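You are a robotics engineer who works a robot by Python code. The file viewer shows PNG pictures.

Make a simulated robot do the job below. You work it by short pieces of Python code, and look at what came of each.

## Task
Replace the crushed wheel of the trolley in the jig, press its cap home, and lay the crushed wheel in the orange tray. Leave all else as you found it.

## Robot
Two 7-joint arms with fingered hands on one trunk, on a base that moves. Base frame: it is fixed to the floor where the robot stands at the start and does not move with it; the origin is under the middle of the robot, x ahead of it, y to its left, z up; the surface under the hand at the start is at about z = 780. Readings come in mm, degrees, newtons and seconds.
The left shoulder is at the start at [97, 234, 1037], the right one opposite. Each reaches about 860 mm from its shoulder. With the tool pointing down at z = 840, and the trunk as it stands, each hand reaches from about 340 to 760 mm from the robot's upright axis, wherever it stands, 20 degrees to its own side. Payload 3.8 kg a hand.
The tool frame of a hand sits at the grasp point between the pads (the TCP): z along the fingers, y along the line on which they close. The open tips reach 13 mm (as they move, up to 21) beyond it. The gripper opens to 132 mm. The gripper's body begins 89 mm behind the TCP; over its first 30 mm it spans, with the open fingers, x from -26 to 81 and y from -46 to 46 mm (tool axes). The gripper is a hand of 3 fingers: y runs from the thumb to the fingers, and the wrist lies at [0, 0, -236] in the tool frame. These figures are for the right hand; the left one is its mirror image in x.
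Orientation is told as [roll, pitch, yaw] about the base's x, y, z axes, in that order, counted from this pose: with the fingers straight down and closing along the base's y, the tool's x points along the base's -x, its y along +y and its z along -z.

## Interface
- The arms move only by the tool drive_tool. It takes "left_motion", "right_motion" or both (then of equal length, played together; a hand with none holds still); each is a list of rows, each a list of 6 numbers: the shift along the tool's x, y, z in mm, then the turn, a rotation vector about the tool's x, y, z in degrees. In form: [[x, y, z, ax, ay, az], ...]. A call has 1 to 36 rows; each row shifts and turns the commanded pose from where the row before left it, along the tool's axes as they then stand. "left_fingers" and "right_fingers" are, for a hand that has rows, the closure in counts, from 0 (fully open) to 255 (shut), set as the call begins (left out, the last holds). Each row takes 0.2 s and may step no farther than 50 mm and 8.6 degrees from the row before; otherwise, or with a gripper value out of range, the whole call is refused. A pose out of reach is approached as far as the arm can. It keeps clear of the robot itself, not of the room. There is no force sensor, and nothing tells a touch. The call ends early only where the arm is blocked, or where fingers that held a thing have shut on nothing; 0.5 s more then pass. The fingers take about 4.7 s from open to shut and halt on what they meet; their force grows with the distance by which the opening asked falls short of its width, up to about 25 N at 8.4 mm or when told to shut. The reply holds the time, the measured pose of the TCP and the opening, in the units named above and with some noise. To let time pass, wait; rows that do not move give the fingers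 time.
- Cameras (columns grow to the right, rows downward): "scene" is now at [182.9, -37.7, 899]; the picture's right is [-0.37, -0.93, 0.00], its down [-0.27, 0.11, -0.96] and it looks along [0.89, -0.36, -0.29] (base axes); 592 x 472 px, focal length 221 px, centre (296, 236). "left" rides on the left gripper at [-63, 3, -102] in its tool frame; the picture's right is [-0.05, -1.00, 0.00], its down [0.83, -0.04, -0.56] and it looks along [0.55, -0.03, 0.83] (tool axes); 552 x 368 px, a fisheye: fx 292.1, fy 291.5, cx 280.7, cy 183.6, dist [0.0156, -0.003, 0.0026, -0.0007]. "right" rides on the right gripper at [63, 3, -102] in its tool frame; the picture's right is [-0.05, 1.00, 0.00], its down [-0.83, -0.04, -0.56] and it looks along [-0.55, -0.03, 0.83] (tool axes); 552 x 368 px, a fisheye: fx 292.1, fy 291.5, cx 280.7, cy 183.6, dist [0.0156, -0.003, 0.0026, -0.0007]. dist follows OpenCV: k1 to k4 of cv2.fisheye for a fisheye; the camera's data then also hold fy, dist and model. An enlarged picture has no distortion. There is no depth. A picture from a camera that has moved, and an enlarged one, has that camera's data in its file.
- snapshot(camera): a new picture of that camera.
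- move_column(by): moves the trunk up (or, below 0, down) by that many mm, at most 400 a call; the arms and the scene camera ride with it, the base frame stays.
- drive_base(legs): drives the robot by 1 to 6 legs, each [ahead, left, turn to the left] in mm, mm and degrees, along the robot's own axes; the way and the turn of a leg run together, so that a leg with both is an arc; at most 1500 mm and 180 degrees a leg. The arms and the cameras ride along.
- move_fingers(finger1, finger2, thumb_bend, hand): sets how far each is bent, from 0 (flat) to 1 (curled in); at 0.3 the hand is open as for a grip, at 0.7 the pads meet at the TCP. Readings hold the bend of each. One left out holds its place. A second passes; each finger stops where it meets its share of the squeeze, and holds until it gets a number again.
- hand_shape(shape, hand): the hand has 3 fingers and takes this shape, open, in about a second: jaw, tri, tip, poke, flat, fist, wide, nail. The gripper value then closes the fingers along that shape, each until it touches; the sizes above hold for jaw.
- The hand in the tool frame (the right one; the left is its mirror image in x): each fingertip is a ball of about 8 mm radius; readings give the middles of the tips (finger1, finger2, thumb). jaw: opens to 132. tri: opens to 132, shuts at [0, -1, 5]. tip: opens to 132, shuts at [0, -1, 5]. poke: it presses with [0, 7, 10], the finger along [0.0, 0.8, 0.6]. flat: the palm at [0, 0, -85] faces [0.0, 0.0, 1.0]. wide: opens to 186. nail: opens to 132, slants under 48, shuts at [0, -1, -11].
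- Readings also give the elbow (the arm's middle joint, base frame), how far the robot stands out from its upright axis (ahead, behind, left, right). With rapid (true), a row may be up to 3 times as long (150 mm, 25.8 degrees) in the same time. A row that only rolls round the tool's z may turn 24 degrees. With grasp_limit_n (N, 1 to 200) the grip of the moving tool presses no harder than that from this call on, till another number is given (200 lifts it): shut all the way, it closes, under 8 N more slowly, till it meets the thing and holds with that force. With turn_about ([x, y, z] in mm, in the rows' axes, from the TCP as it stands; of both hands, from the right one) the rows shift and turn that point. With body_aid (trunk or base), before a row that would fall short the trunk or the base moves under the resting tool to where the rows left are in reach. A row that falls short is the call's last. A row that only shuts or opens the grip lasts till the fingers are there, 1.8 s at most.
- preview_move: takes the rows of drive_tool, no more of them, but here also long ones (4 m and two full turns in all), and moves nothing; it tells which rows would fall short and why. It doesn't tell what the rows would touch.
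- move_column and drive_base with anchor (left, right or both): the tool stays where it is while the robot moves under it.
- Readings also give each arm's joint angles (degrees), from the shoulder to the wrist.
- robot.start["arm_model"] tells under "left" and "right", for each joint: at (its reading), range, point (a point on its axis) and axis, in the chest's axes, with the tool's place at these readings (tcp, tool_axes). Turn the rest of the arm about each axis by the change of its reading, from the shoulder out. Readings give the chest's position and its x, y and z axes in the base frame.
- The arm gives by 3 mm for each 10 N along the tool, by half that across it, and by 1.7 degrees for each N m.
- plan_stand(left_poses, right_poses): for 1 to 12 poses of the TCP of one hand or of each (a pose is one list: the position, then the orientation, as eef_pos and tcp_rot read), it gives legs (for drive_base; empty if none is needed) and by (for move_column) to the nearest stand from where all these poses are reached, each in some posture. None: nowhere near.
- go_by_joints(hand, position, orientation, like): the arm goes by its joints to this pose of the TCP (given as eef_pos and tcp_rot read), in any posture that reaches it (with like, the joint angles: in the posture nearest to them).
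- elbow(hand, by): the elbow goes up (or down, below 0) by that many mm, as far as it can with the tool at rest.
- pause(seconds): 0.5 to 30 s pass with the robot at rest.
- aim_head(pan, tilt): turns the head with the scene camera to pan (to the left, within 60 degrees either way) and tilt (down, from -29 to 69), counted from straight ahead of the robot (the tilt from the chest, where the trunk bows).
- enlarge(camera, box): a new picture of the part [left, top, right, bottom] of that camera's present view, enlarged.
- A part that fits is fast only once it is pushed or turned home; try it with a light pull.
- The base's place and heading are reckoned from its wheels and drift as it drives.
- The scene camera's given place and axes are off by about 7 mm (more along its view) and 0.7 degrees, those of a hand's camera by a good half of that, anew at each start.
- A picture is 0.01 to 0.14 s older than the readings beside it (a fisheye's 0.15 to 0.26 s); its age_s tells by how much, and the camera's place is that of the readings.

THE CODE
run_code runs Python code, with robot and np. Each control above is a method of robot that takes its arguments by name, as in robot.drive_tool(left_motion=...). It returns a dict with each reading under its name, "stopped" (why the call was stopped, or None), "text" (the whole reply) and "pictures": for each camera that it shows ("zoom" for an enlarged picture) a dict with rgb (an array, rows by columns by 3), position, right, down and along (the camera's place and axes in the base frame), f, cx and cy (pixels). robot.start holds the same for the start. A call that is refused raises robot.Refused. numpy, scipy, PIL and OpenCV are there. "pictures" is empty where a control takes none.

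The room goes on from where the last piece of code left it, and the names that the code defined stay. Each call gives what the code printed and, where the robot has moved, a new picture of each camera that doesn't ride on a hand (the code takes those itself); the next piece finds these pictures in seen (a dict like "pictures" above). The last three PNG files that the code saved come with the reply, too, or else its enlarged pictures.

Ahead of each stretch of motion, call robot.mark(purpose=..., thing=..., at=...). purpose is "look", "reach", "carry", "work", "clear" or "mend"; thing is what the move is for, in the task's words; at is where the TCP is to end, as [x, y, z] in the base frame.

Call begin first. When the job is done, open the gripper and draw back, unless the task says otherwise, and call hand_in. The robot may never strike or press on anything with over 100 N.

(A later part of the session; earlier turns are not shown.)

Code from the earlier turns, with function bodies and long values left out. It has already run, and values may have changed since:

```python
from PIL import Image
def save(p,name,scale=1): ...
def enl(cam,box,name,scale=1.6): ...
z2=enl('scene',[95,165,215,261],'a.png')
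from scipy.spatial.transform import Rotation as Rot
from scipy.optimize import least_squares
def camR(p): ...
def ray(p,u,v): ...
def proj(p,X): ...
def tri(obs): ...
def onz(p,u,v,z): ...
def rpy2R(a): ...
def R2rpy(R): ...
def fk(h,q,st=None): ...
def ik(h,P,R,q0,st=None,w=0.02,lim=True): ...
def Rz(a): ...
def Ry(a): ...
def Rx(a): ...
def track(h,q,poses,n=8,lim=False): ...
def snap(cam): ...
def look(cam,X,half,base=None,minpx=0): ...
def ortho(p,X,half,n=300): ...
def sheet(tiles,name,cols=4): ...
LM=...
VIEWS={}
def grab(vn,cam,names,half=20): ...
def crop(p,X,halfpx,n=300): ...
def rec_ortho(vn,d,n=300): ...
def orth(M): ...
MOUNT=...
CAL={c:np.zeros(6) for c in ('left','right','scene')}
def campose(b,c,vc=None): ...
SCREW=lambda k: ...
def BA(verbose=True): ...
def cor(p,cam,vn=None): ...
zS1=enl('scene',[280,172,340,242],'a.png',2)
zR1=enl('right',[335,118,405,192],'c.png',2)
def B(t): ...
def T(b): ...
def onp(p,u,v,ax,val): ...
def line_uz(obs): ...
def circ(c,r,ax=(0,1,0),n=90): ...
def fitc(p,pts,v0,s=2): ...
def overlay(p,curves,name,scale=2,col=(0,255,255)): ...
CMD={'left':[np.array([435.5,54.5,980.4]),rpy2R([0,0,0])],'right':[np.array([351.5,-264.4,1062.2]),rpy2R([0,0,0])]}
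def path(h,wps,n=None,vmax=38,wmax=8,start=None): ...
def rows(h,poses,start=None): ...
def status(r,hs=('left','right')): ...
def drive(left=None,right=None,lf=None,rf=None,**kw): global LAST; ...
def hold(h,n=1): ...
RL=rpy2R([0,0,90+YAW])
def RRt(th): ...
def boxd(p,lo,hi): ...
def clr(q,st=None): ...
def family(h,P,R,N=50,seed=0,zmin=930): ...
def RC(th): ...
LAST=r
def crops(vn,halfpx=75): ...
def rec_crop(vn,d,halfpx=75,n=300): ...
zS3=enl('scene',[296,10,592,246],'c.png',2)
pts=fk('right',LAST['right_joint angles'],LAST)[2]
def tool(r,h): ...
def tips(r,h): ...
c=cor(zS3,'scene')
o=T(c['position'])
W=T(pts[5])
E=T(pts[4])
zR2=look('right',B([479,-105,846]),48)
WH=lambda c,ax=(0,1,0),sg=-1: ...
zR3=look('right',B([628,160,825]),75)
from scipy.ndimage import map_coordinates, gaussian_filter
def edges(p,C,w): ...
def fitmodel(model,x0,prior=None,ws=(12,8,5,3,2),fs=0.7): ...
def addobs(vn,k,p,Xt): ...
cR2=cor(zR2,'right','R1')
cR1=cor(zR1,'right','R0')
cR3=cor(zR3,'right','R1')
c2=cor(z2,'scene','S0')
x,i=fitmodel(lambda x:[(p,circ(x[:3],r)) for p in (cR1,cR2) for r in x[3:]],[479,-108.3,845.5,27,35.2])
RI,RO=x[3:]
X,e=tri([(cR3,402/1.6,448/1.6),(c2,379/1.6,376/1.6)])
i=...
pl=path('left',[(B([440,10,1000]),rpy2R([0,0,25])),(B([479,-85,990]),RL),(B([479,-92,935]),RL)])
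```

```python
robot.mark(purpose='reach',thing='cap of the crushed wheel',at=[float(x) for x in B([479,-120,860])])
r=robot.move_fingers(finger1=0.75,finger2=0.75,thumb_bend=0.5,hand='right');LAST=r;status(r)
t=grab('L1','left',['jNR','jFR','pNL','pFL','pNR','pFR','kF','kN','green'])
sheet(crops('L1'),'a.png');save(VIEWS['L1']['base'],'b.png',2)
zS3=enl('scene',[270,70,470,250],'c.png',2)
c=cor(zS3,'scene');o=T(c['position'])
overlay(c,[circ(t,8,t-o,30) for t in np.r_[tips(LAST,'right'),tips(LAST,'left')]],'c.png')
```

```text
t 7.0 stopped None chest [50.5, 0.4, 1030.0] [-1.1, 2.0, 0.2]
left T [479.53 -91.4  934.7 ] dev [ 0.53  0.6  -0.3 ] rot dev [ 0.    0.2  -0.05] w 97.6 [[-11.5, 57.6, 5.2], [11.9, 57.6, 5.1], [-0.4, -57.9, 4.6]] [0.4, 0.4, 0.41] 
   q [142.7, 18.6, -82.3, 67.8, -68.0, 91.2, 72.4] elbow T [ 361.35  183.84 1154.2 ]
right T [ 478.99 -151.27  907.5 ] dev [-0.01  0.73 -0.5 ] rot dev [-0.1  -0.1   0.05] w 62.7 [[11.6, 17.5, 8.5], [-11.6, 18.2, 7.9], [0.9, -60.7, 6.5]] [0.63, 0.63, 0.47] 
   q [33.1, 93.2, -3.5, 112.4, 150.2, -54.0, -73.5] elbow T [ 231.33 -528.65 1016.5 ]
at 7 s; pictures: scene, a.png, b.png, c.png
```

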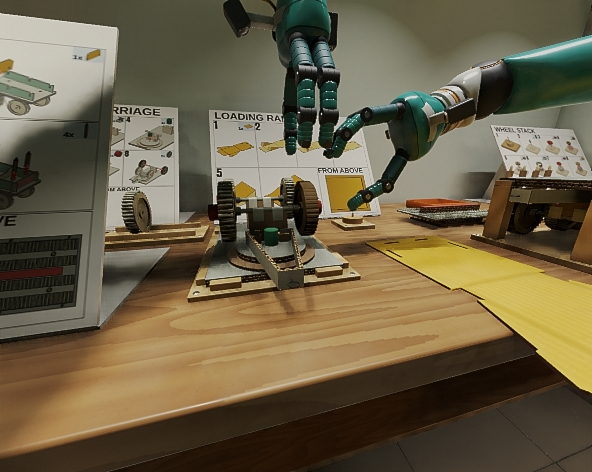

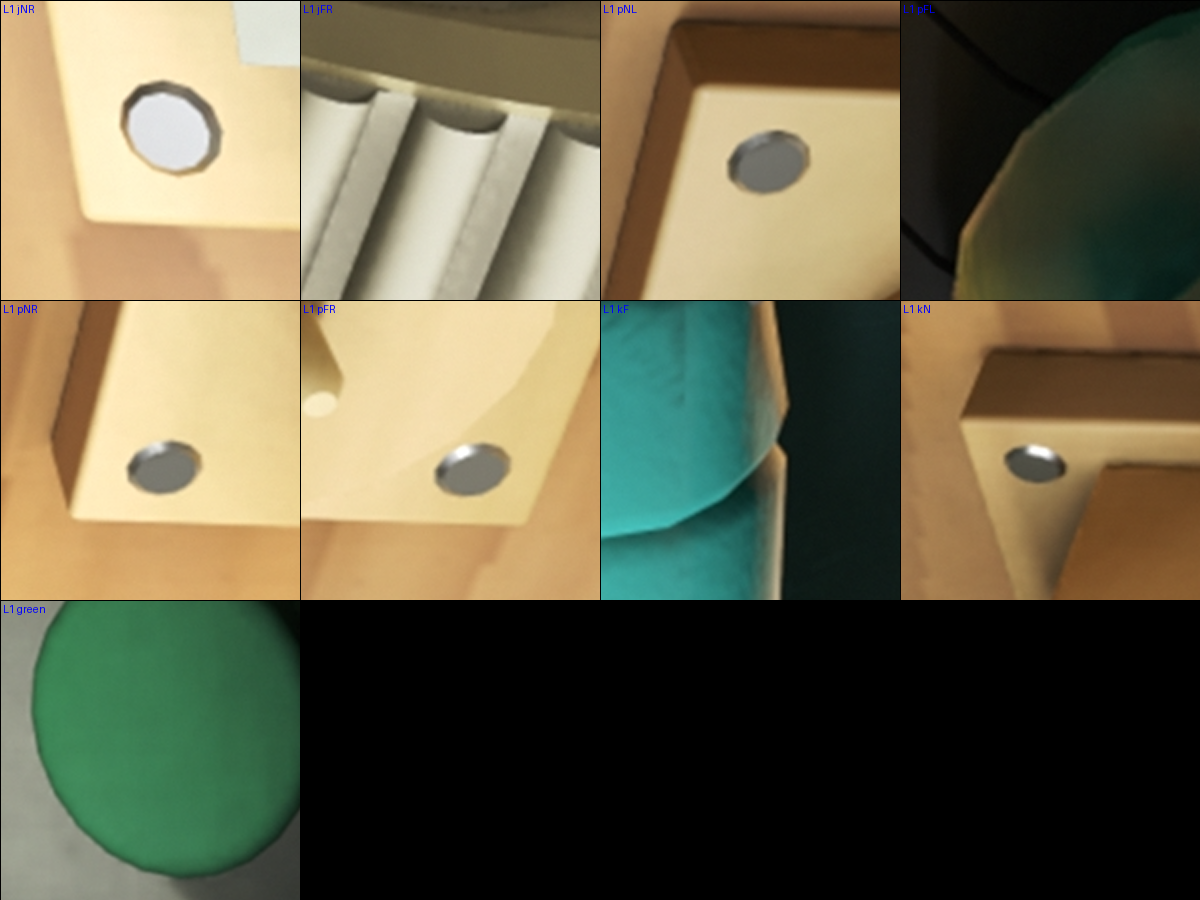

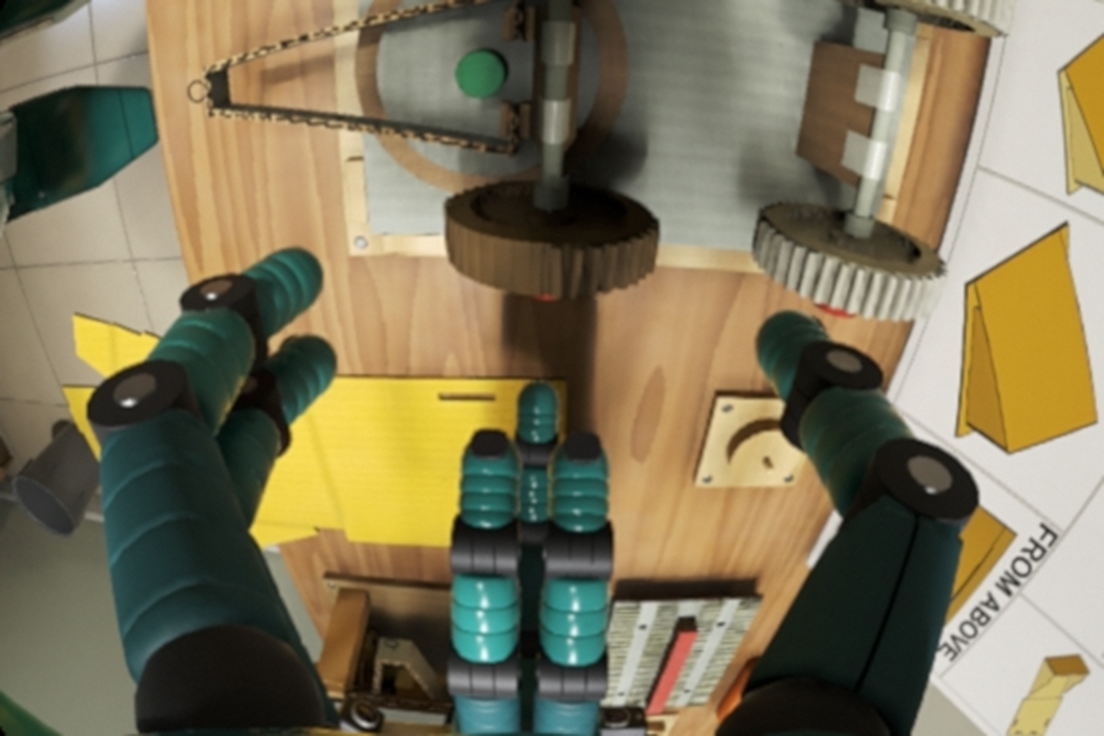

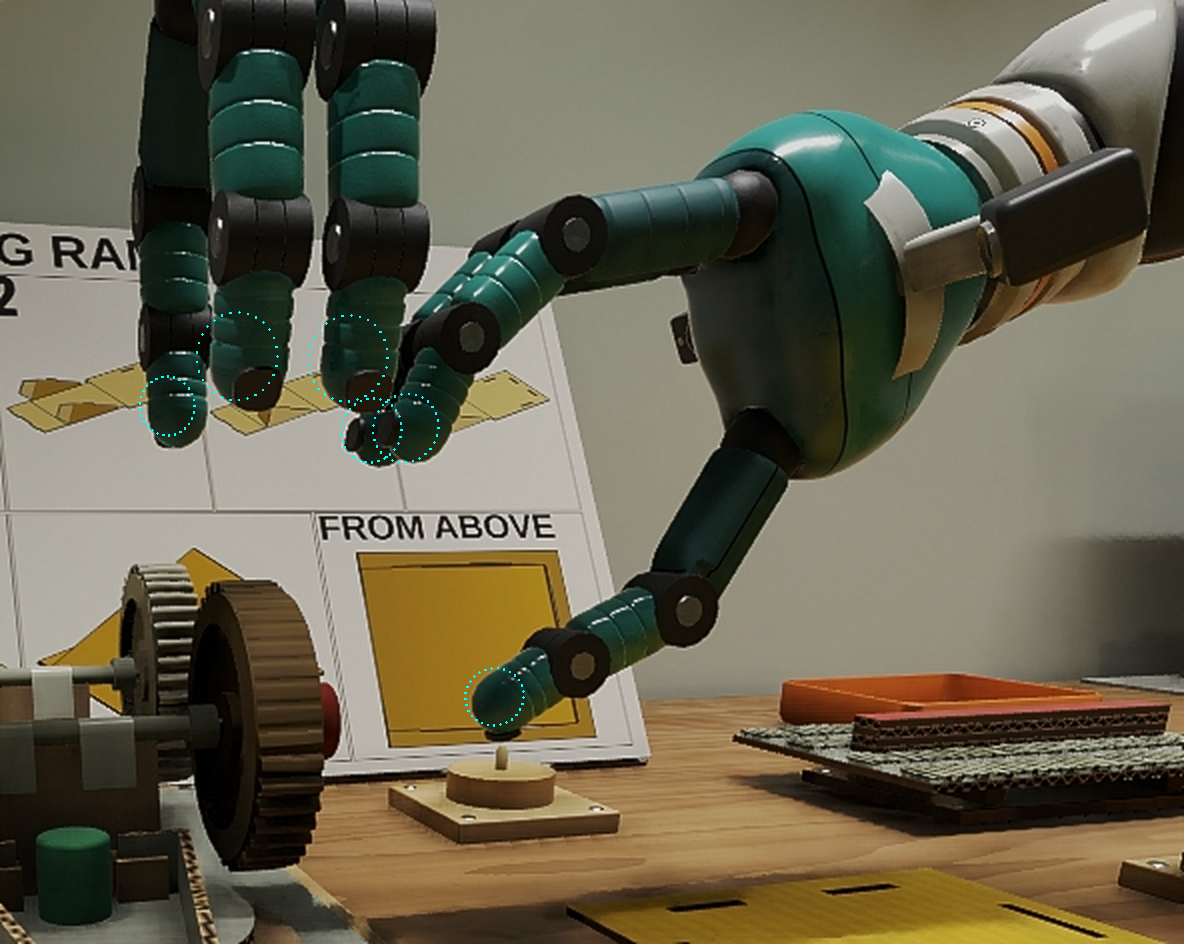

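```python
r=robot.snapshot(camera='right');print(r['text'])
rec_crop('L1',dict(jNR=(171,128),pNL=(768.5,162),pNR=(163.5,467),pFR=(472.5,469),kN=(1035,463)))
V=VIEWS['L1'];cg=cor(V['z']['green'],'left')
x,i=fitmodel(lambda x:[(cg,circ([x[0],x[1],824.6],x[2],(0,0,1)))],[452.6,-45,9],ws=(20,12,6,3));print(x,i);addobs('L1','green',cg,[x[0],x[1],825])
BA()
zL1=look('left',B([479,-85,850]),55);cL1=cor(zL1,'left','L1')
print({k:T(LM[k]) for k in ('wface','spare','green')})
W0=T(LM['wface'])
overlay(cL1,[circ(W0+[0,17.7,0],r) for r in (RI,RO)]+[circ(W0,RO)],'a.png')
```

```text
taken
[453.49 -45.14   9.01] n=76/90 rms=0.75
R0 [ 0.25  0.2  -0.08 -0.01  0.01  0.  ] {'jNR': 0.13, 'jNL': 0.08, 'jFR': 0.02, 'pNL': 0.21, 'pNR': 0.13, 'pFL': 0.06, 'pFR': 0.13, 'kF': 0.16, 'kN': 0.01, 'green': 0.27, 'wface': 0.03}
L0 [ 0.17  0.12  0.47  0.05 -0.03 -0.16] {'jNR': 0.11, 'jNL': 0.07, 'green': 0.16}
S0 [-0.09  0.03 -0.09 -0.03  0.01 -0.01] {'jNR': 0.23, 'jNL': 0.12, 'pNL': 0.21, 'pNR': 0.04, 'pFL': 0.22, 'kF': 0.13, 'rNR': 0.06, 'rFR': 0.05, 'rFL': 0.04, 'green': 0.2, 'spare': 0.03}
R1 [-0.21  0.2  -0.22 -0.05  0.   -0.04] {'jFR': 0.05, 'wface': 0.03, 'spare': 0.03}
S1 [ 0.02  0.02  0.1   0.03  0.   -0.  ] {'jNR': 0.25, 'jNL': 0.18, 'pNL': 0.06, 'kF': 0.1, 'rNR': 0.04, 'green': 0.09}
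L1 [-0.15 -0.57 -0.14 -0.06  0.    0.16] {'jNR': 0.11, 'pNL': 0.11, 'pNR': 0.09, 'pFR': 0.12, 'kN': 0.02, 'green': 0.16}
cost 75.69380703476972 z 783.6449785129465
left [ 2.38  2.58 -4.47 -0.38 -0.48 -0.28] +- [0.6  0.65 0.71 0.12 0.11 0.13]
right [ 4.41  1.47  5.17 -0.53  0.03 -0.28] +- [0.82 0.7  0.97 0.13 0.14 0.12]
scene [-1.94  1.17 -5.61  0.15  0.48 -0.29] +- [1.04 1.1  1.11 0.08 0.15 0.08]
green [ 442.65 -103.35  824.6 ] +- [0.58 0.54 1.  ]
jFR [ 622.83 -211.67  783.65] +- [0.9  0.78 1.09]
jNL [390.74 -12.09 783.69] +- [0.71 0.61 1.09]
jNR [ 368.9  -177.82  783.55] +- [0.71 0.68 1.09]
kF [ 409.02 -469.91  783.67] +- [1.05 1.67 1.09]
kN [ 262.07 -451.47  783.65] +- [1.28 1.72 1.09]
pFL [ 608.63 -299.71  783.61] +- [0.96 0.99 1.09]
pFR [ 601.53 -355.74  783.63] +- [1.03 1.16 1.09]
pNL [ 552.89 -292.66  783.7 ] +- [0.83 0.94 1.09]
pNR [ 545.55 -348.64  783.65] +- [0.9  1.13 1.09]
rFL [693.34 143.61 783.64] +- [1.74 1.3  1.09]
rFR [669.28 -21.22 783.64] +- [1.36 0.8  1.09]
rNR [595.02 -11.11 783.64] +- [1.02 0.7  1.09]
spare [635.25  74.82 825.27] +- [1.38 1.04 1.09]
wface [ 462.45 -167.87  844.37] +- [0.78 0.71 1.11]
{'wface': array([ 480.13, -107.33,  844.37]), 'spare': array([620.46, 155.47, 825.27]), 'green': array([452.23, -45.87, 824.6 ])}
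at 7 s; pictures: a.png
```

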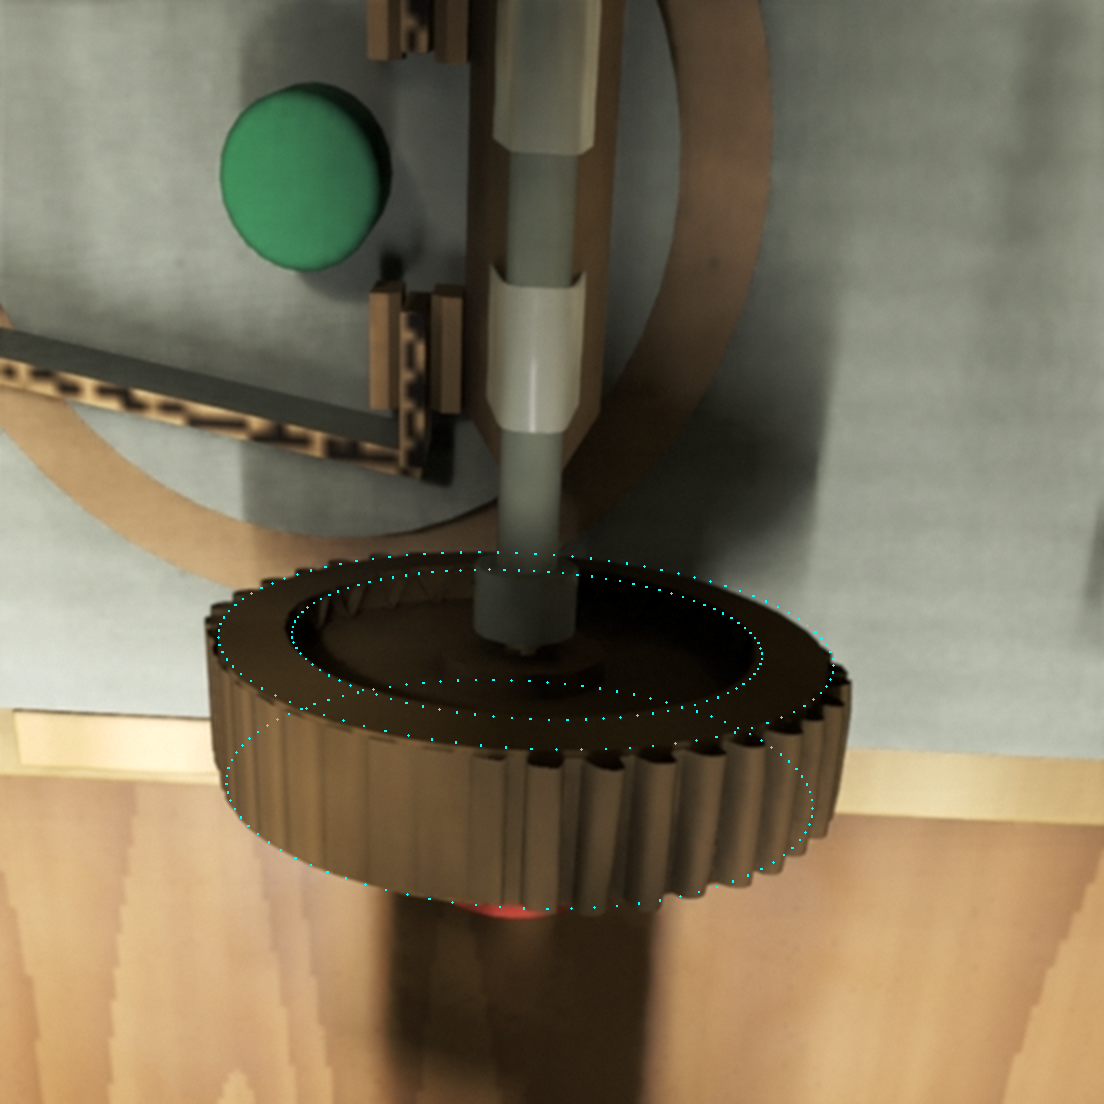

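```python
pr=path('right',[(B([480,-153,885]),RC(24)),(B([480,-143,868]),RC(22))],n=5)
pl=path('left',[(B([479.5,-98.9,905]),RL),(B([479.5,-98.9,849.2]),RL)],n=9)
print(robot.preview_move(left_motion=rows('left',pl),right_motion=rows('right',pr+[pr[-1]]*4))['text'])
robot.mark(purpose='reach',thing='crushed wheel and its cap',at=[float(x) for x in pl[-1][0]])
r=drive(left=pl+[pl[-1]],right=pr)
print(clr(r['right_joint angles'],r))
zS3=enl('scene',[270,120,430,248],'c.png',2)
c=cor(zS3,'scene');o=T(c['position'])
overlay(c,[circ(t,8,t-o,30) for t in np.r_[tips(LAST,'right'),tips(LAST,'left')]],'c.png')
save(snap('right'),'a.png',2);save(snap('left'),'b.png',2)
```

```text
every row is in reach
left fingertips at the last pose, as now bent (base frame): [[407.0, -140.0, 844.0], [404.0, -164.0, 844.0], [522.0, -167.0, 844.0]]
right fingertips at the last pose, as now bent (base frame): [[448.0, -188.0, 882.0], [471.0, -191.0, 882.0], [456.0, -219.0, 810.0]]
t 9.3 stopped None chest [50.6, 0.4, 1029.5] [-1.1, 2.0, 0.2]
left T [479.71 -99.04 848.7 ] dev [ 0.21 -0.14 -0.5 ] rot dev [ 0.1   0.2  -0.05] w 97.6 [[-11.5, 57.6, 5.2], [11.9, 57.6, 5.1], [-0.4, -57.9, 4.6]] [0.4, 0.4, 0.41] 
   q [136.0, 16.3, -86.6, 71.3, -73.1, 83.5, 75.0] elbow T [ 373.78  180.5  1111.1 ]
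right T [ 479.5  -142.73  866.8 ] dev [-0.5   0.27 -1.2 ] rot dev [-0.1   0.1   0.15] w 28.6 [[12.3, -1.6, -1.6], [-12.9, -1.1, -0.4], [0.4, -41.8, 3.6]] [0.75, 0.75, 0.5] 
   q [33.0, 81.5, -4.0, 111.5, 140.6, -55.6, -72.0] elbow T [ 227.92 -525.66  953.8 ]
(95, 68, 114)
at 9 s; pictures: scene, c.png, a.png, b.png
```

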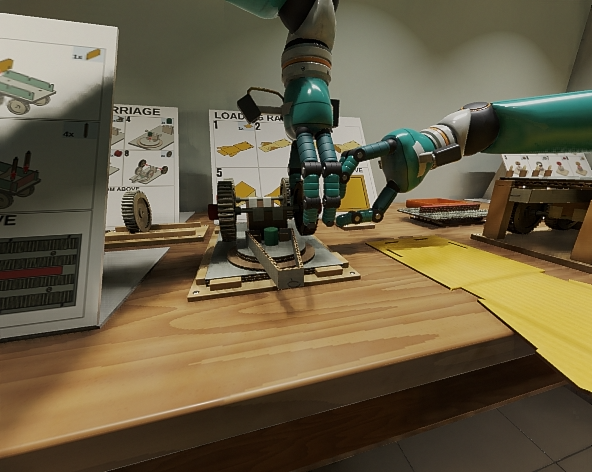

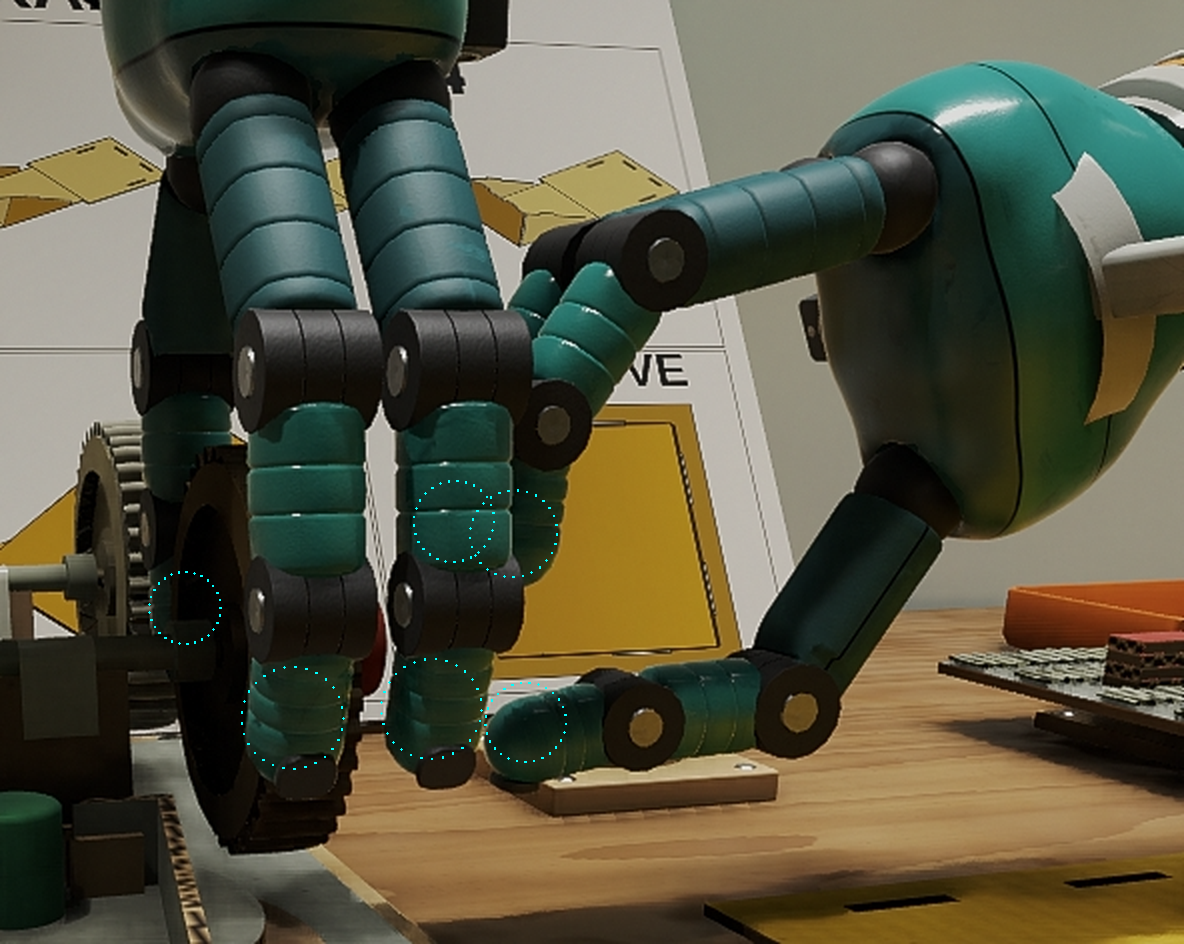

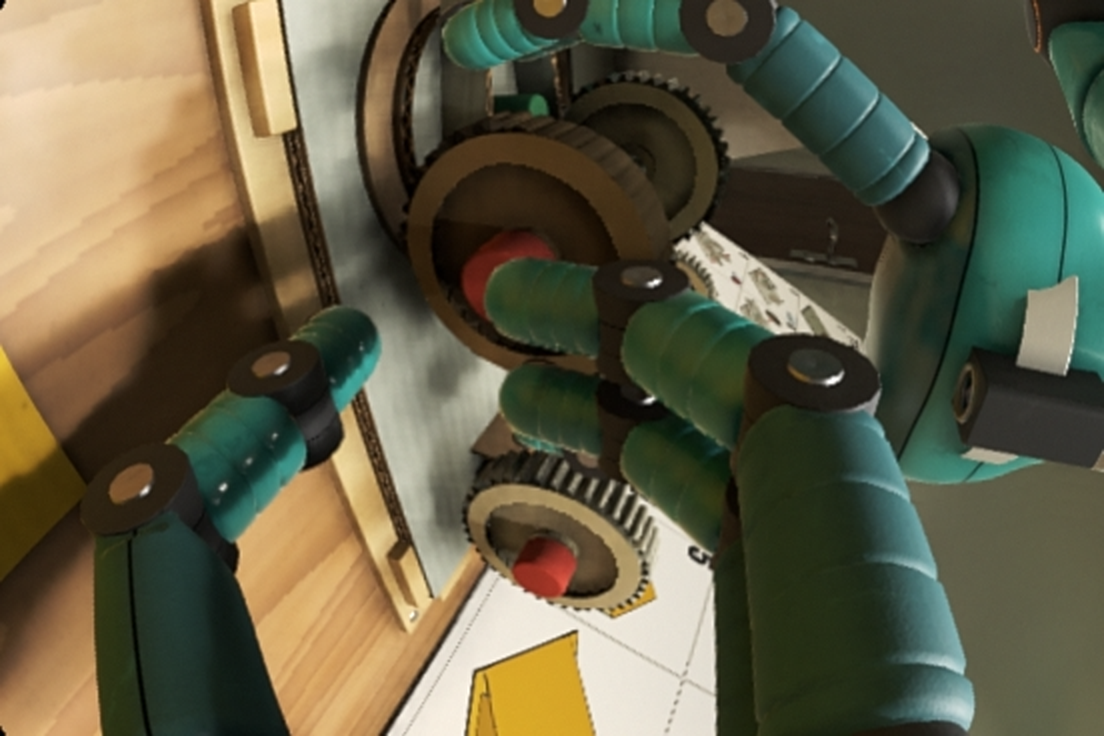

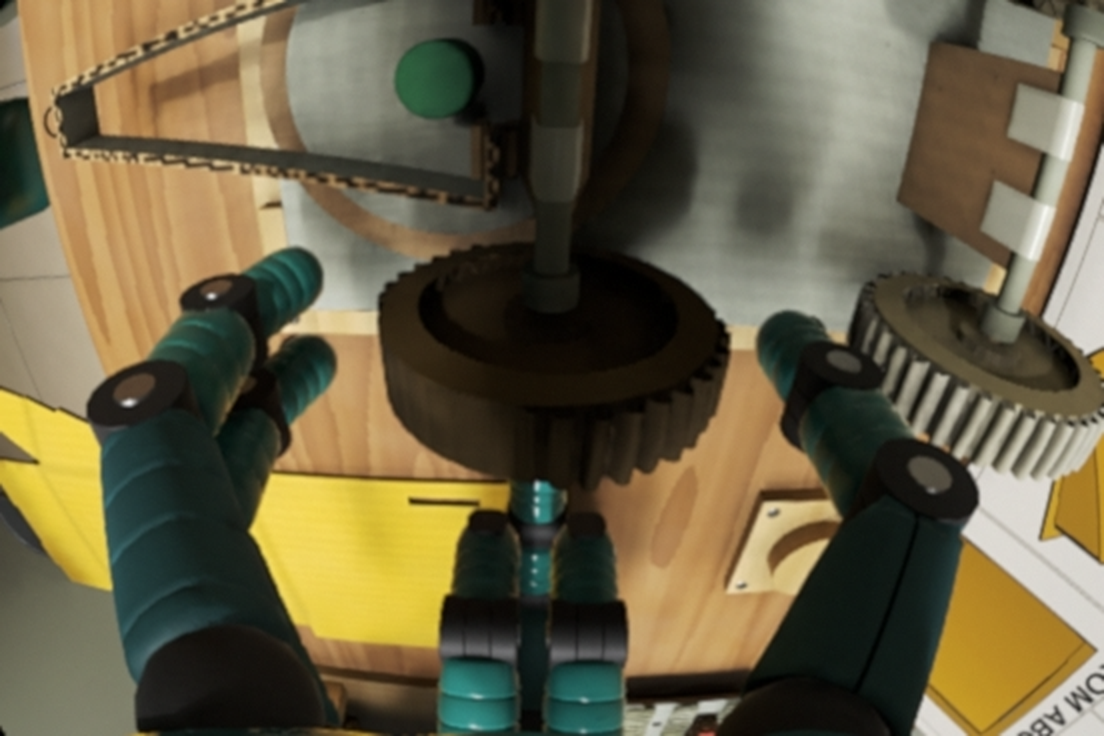

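```python
zR5=look('right',B([480,-118,845]),52);cR5=cor(zR5,'right')
W0=T(LM['wface'])
x,i=fitmodel(lambda y:[(cR5,circ(y,r)) for r in (RI,RO)],W0,prior=[1,1,1]);print('wheel face',x,i)
cR2=cor(zR2,'right','R1');cR1=cor(zR1,'right','R0');cS1=cor(zS1,'scene','S0')
from scipy.spatial import ConvexHull
def redmask(p):
    a=np.asarray(p['rgb']).astype(float);a=gaussian_filter(a,(0.7,0.7,0))
    return ((a[...,0]+2)/(a[...,1]+6)>2.0)&(a[...,0]>28)
def cappts(c,ax,L,r,e=1.0):
    c=np.array(c,float);ax=np.array(ax,float);ax=ax/np.linalg.norm(ax)   # c = middle, ax points to the open end
    return np.concatenate([circ(c+ax*s*(L/2-a*e),r-b*e,ax,72) for s in (1,-1) for a,b in ((0,1),(0.29,0.29),(1,0))])
def capsil(p,c,ax,L,r,n=120):
    X=cappts(c,ax,L,r);uv=proj(p,B(X));H=ConvexHull(uv);m=proj(p,B(c))[0]
    a=np.linspace(0,2*np.pi,n);D=np.c_[np.cos(a),np.sin(a)];A=H.equations
    den=D@A[:,:2].T;t=np.where(den>1e-9,-(A[:,:2]@m+A[:,2])/np.maximum(den,1e-9),1e9).min(1);q=m+D*t[:,None]
    dep=camR(p)[2]@(B(c)-p['position'])
    return T(p['position']+(np.c_[(q[:,0]-p['cx'])/p['f'],(q[:,1]-p['cy'])/p['f'],np.ones(n)]*dep)@camR(p))
x,i=fitmodel(lambda x:[(p,capsil(p,x[:3],(0,1,0),x[3],x[4])) for p in (cR1,cR2)],[480,-115,845.3,14,10.8],ws=(8,5,3,2));print('cap',x,i)
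CAP=x[:3].copy();CL,CR=x[3:]
o=T(cR5['position'])
overlay(cR5,[circ(W0,r) for r in (RI,RO)]+[capsil(cR5,CAP,(0,1,0),CL,CR,60)]+[circ(t,8,t-o,40) for t in tips(LAST,'right')],'a.png')
overlay(cR2,[capsil(cR2,CAP,(0,1,0),CL,CR,60)],'b.png')
print(tips(LAST,'right'))
P,R=tool(LAST,'right');print(R.T@(zR5['position']-P))
```

```text
wheel face [ 480.62 -107.85  843.66] n=119/180 rms=0.91
cap [ 480.13 -114.24  844.83   13.38   10.76] n=238/240 rms=0.60
[[ 467.2  -144.85  865.94]
 [ 492.4  -143.48  865.91]
 [ 479.06 -155.12  826.72]]
[  63.45    1.27 -103.15]
at 9 s; pictures: a.png, b.png
```

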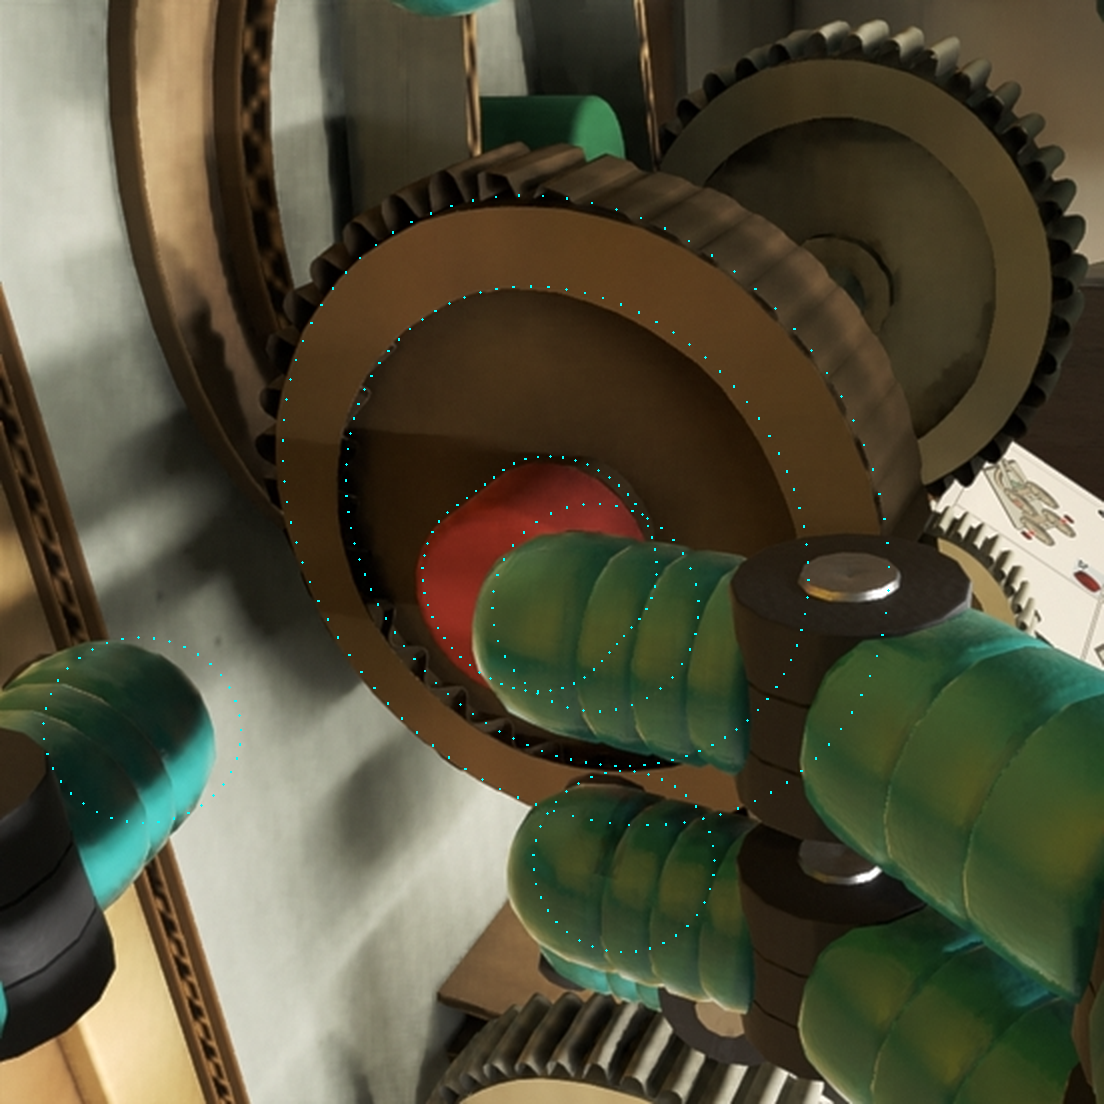

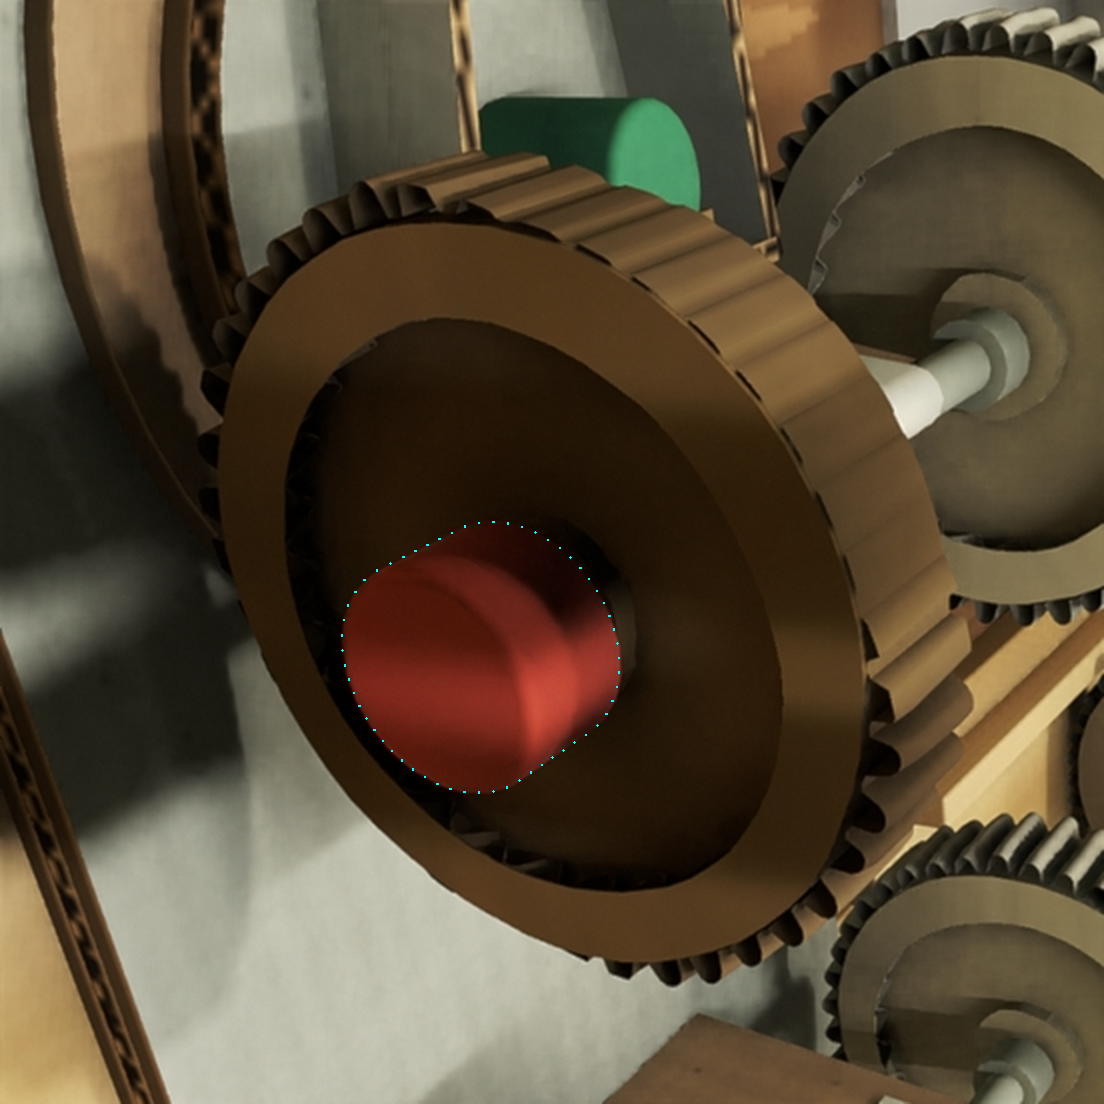

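```python
def atcmd(p,h,pose=None):
    P,R=pose or CMD[h];m,M=MOUNT[h];c=CAL[h]
    pos=P+R@(m+M.T@c[:3]);Rc=Rot.from_rotvec(np.radians(c[3:])).as_matrix()@M@R.T
    q=dict(p);q.update(position=pos,right=Rc[0],down=Rc[1],along=Rc[2]);return q
def ctips(h,r=None): r=r or LAST;return T(CMD[h][0]+np.array(r[h+'_fingertips'])@CMD[h][1].T)
robot.mark(purpose='reach',thing='cap of the crushed wheel',at=[float(x) for x in B([480,-111,862])])
r=robot.move_fingers(finger1=0.768,finger2=0.768,thumb_bend=0.51,hand='right')
r=robot.elbow(hand='right',by=50);LAST=r;status(r);print(r['text'][:300]);print(clr(r['right_joint angles'],r))
zR5=look('right',B([480,-118,845]),52);cR5=atcmd(zR5,'right')
x,i=fitmodel(lambda y:[(cR5,circ(y,r)) for r in (RI,RO)],W0,prior=[1,1,1]);print('wheel face',x,i)
o=T(cR5['position'])
overlay(cR5,[circ(x,r) for r in (RI,RO)]+[capsil(cR5,CAP+x-W0,(0,1,0),CL,CR,60)]+[circ(t,8,t-o,40) for t in ctips('right')],'a.png');print(ctips('right'))
zL2=look('left',B([480,-95,845]),70);cL2=atcmd(zL2,'left')
y,i=fitmodel(lambda y:[(cL2,circ(y,r)) for r in (RI,RO)],W0+[0,17.7,0],prior=[1,1,1],ws=(8,5,3,2));print('inner face, left',y,i,ctips('left'))
o=T(cL2['position']);overlay(cL2,[circ(y,r) for r in (RI,RO)]+[circ(t,8,t-o,40) for t in ctips('left')],'b.png')
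```

```text
t 11.1 stopped None chest [51.4, 1.0, 1028.3] [-1.1, 2.0, 0.2]
left T [479.71 -99.04 848.7 ] dev [ 0.21 -0.14 -0.5 ] rot dev [ 0.1   0.2  -0.05] w 97.6 [[-11.5, 57.6, 5.2], [11.9, 57.6, 5.1], [-0.4, -57.9, 4.6]] [0.4, 0.4, 0.41] 
   q [136.0, 16.3, -86.5, 71.3, -73.1, 83.5, 75.0] elbow T [ 376.36  180.03 1109.3 ]
right T [ 479.18 -142.57  866.7 ] dev [-0.82  0.43 -1.3 ] rot dev [-0.1   0.1   0.05] w 25.6 [[12.1, -1.5, -1.6], [-12.1, -2.3, -1.4], [-0.1, -40.7, 4.9]] [0.76, 0.76, 0.51] 
   q [37.2, 91.9, -15.9, 111.9, 154.7, -49.4, -83.8] elbow T [ 237.02 -528.22 1007.4 ]
t: 11.1
left_eef_pos: [463.1, -159.6, 848.7]
left_tcp_rot: [0.2, -0.1, 82.6]
left_grip_width: 97.6
left_shape: jaw
left_bend: [0.4, 0.4, 0.41]
left_fingertips: [[-11.5, 57.6, 5.2], [11.9, 57.6, 5.1], [-0.4, -57.9, 4.6]]
left_joint angles: [136.0, 16.3, -86.5, 71.3, -73.1, 83.5, 75.0]
left_elbow: [39
(94, 85, 149)
wheel face [ 481.56 -105.87  847.35] n=121/180 rms=1.11
[[ 467.9  -145.05  867.21]
 [ 492.1  -145.16  866.39]
 [ 480.1  -153.7   828.43]]
inner face, left [480.22 -90.97 846.61] n=147/180 rms=0.97 [[ 421.9  -87.4  844. ]
 [ 421.9 -110.8  844.1]
 [ 537.4  -98.5  844.6]]
at 11 s; pictures: scene, a.png, b.png
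```

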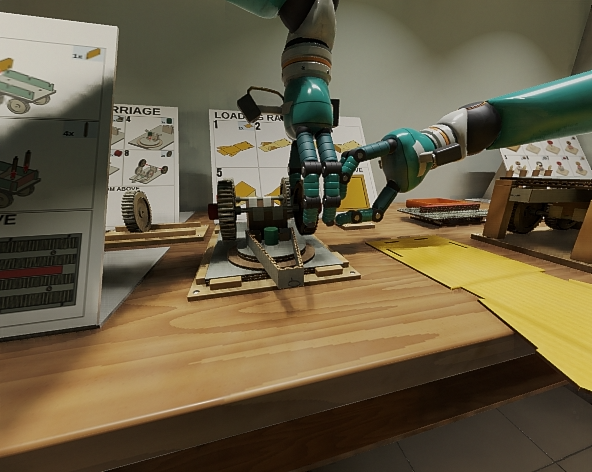

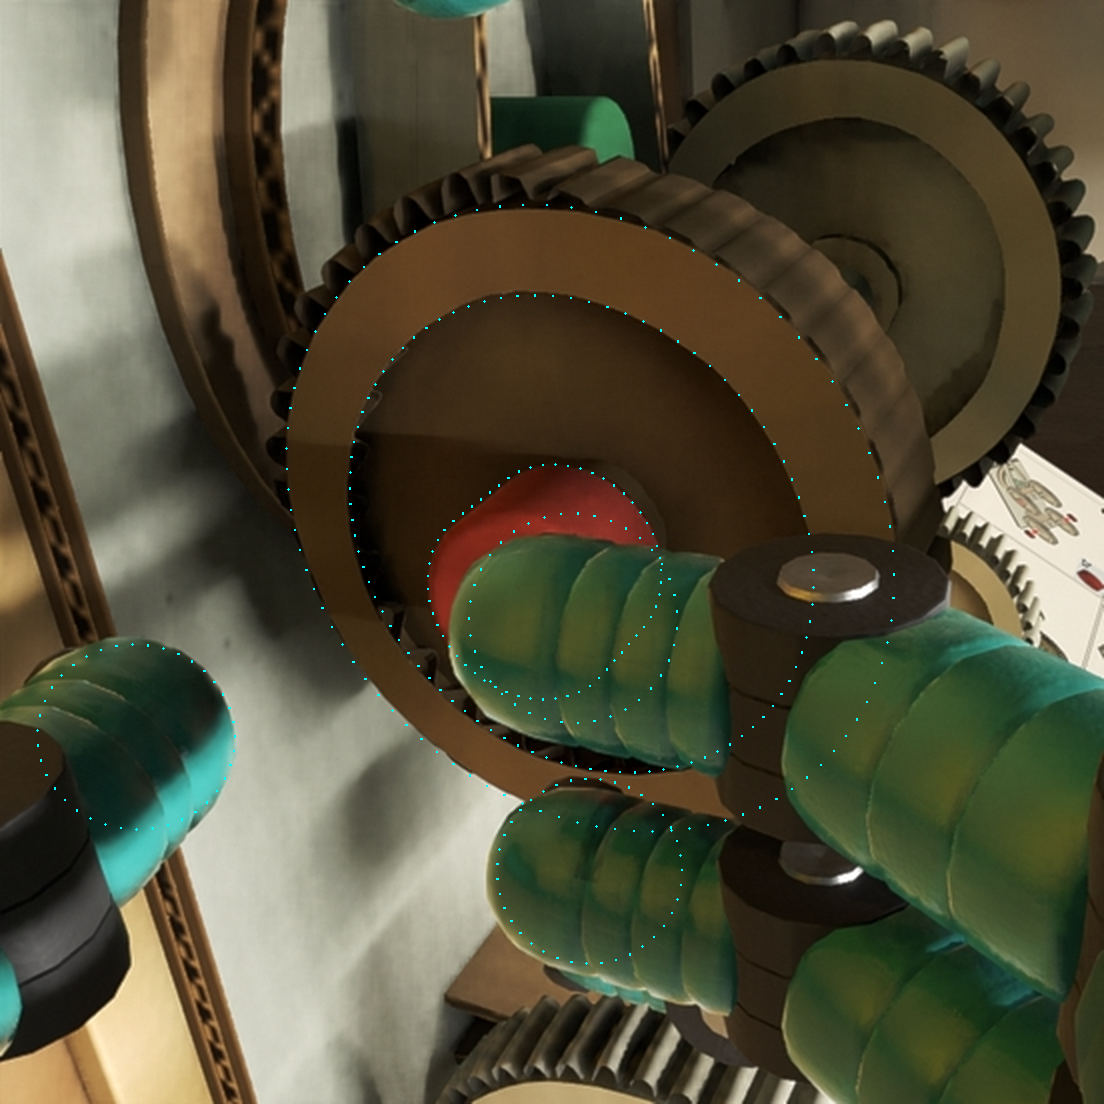

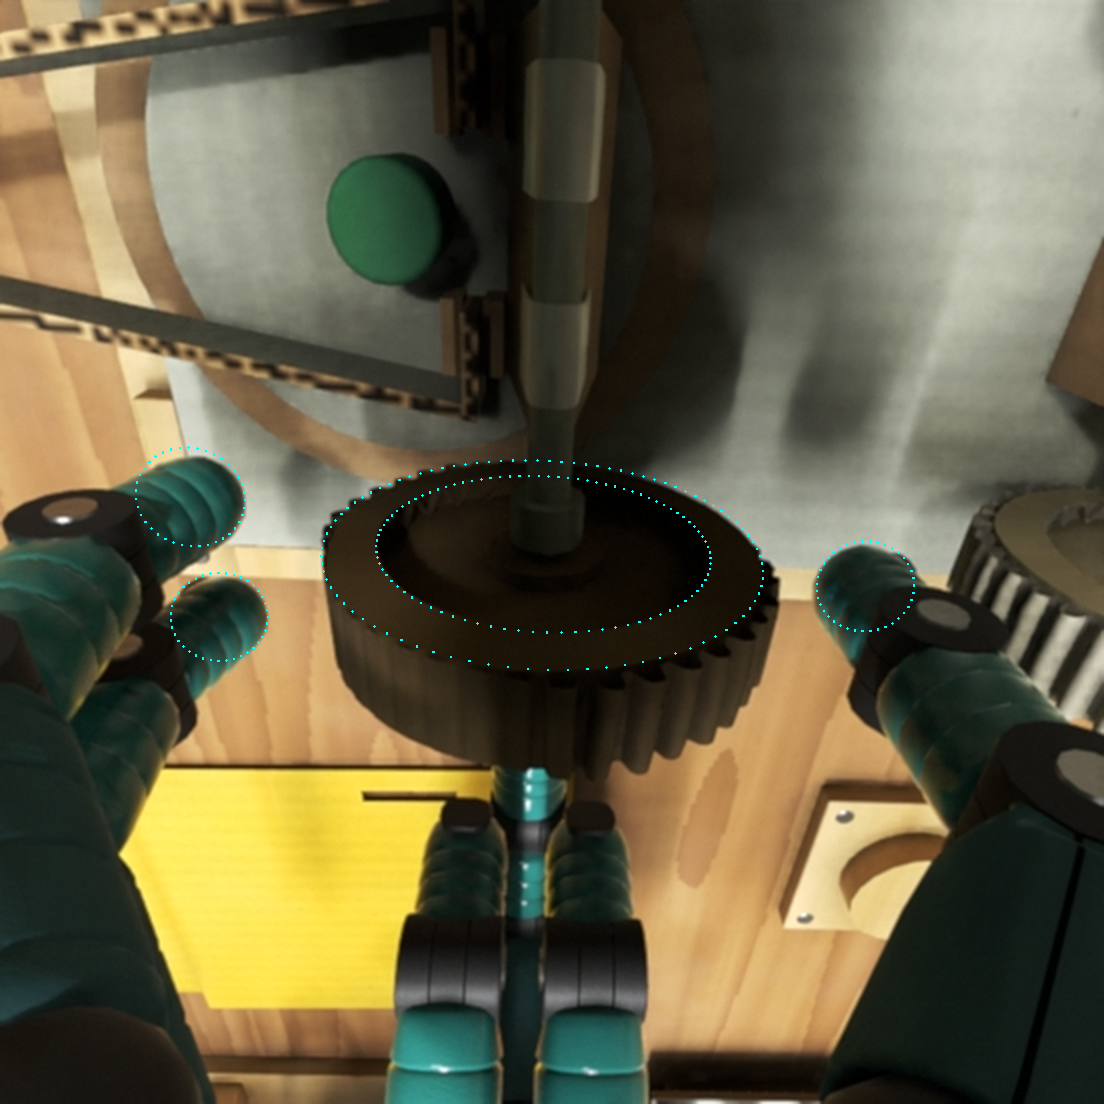

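```python
def truepose(h,p=None):
    p=p or snap(h);m,M=MOUNT[h];R=orth(camR(p)).T@M;return p['position']-R@m,R
def truedev(h):
    P,R=truepose(h);print(h,'true dev',T(P-CMD[h][0]),T(np.degrees(Rot.from_matrix(R@CMD[h][1].T).as_rotvec())))
truedev('left');truedev('right')
robot.mark(purpose='reach',thing='crushed wheel',at=[float(x) for x in B([480.3,-99.1,849.6])])
r=drive(left=[(B([480.3,-99.1,849.6]),RL)]*6,lf=255,grasp_limit_n=15)
pr=path('right',[(B([480.9,-130,866]),RC(20)),(B([480.9,-111.5,865.8]),RC(19))],n=6)
robot.mark(purpose='reach',thing='cap of the crushed wheel',at=[float(x) for x in pr[-1][0]])
r=drive(right=pr+[pr[-1]]);status(r,['left']);print(clr(r['right_joint angles'],r))
truedev('left');truedev('right')
zR6=look('right',B([480,-114,845]),48);cR6=atcmd(zR6,'right')
x,i=fitmodel(lambda y:[(cR6,circ(y,r)) for r in (RI,RO)],[481,-107,847.5],prior=[1,1,1]);print('wheel face',x,i)
o=T(cR6['position'])
overlay(cR6,[circ(x,r) for r in (RI,RO)]+[capsil(cR6,CAP+x-W0,(0,1,0),CL,CR,60)]+[circ(t,8,t-o,40) for t in ctips('right')],'a.png');print(ctips('right'))
zL3=look('left',B([480,-95,845]),70);save(zL3,'b.png',2)
zS4=enl('scene',[280,160,380,240],'c.png',2)
```

```text
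left true dev [ 0.96  2.03 -0.73] [ 0.11  0.16 -0.07]
right true dev [-0.63 -1.64 -2.28] [-0.2  -0.11  0.09]
t 13.8 stopped None chest [51.3, 0.9, 1028.4] [-1.1, 2.0, 0.2]
left T [480.59 -97.22 849.1 ] dev [ 0.29  1.88 -0.5 ] rot dev [ 0.    0.2  -0.05] w 69.8 [[-12.1, 41.2, 5.1], [12.3, 41.0, 5.1], [-0.7, -47.1, 4.2]] [0.5, 0.5, 0.48] 
   q [136.0, 16.4, -86.5, 71.1, -73.1, 83.5, 74.8] elbow T [ 376.36  180.03 1109.3 ]
t 15.7 stopped None chest [50.0, -0.3, 1030.8] [-1.1, 2.0, 0.2]
right T [ 481.7 -112.1  866. ] dev [ 0.8 -0.6  0.2] rot dev [ 0.2  -0.3   0.25] w 24.9 [[12.0, -2.5, -1.4], [-12.1, -2.3, -1.4], [-0.1, -40.7, 4.9]] [0.76, 0.76, 0.51] 
   q [38.8, 80.9, -12.4, 112.8, 142.9, -49.9, -74.2] elbow T [ 243.62 -516.07  949.5 ]
t 15.7 stopped None chest [50.0, -0.3, 1030.8] [-1.1, 2.0, 0.2]
left T [480.59 -97.22 849.1 ] dev [ 0.29  1.88 -0.5 ] rot dev [ 0.    0.2  -0.05] w 69.8 [[-12.1, 41.2, 5.1], [12.3, 41.0, 5.1], [-0.7, -47.1, 4.2]] [0.5, 0.5, 0.48] 
   q [135.8, 16.3, -86.6, 71.1, -73.1, 83.4, 74.8] elbow T [ 377.23  180.34 1110.  ]
(104, 62, 102)
left true dev [ 0.46  2.17 -1.31] [ 0.    0.12 -0.13]
right true dev [-0.19 -3.02 -0.35] [ 0.14 -0.33  0.24]
wheel face [ 483.27 -104.62  845.45] n=110/180 rms=0.97
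[[ 468.9  -113.64  863.89]
 [ 493.   -113.57  864.08]
 [ 481.   -120.12  825.72]]
at 16 s; pictures: scene, a.png, b.png, c.png
```

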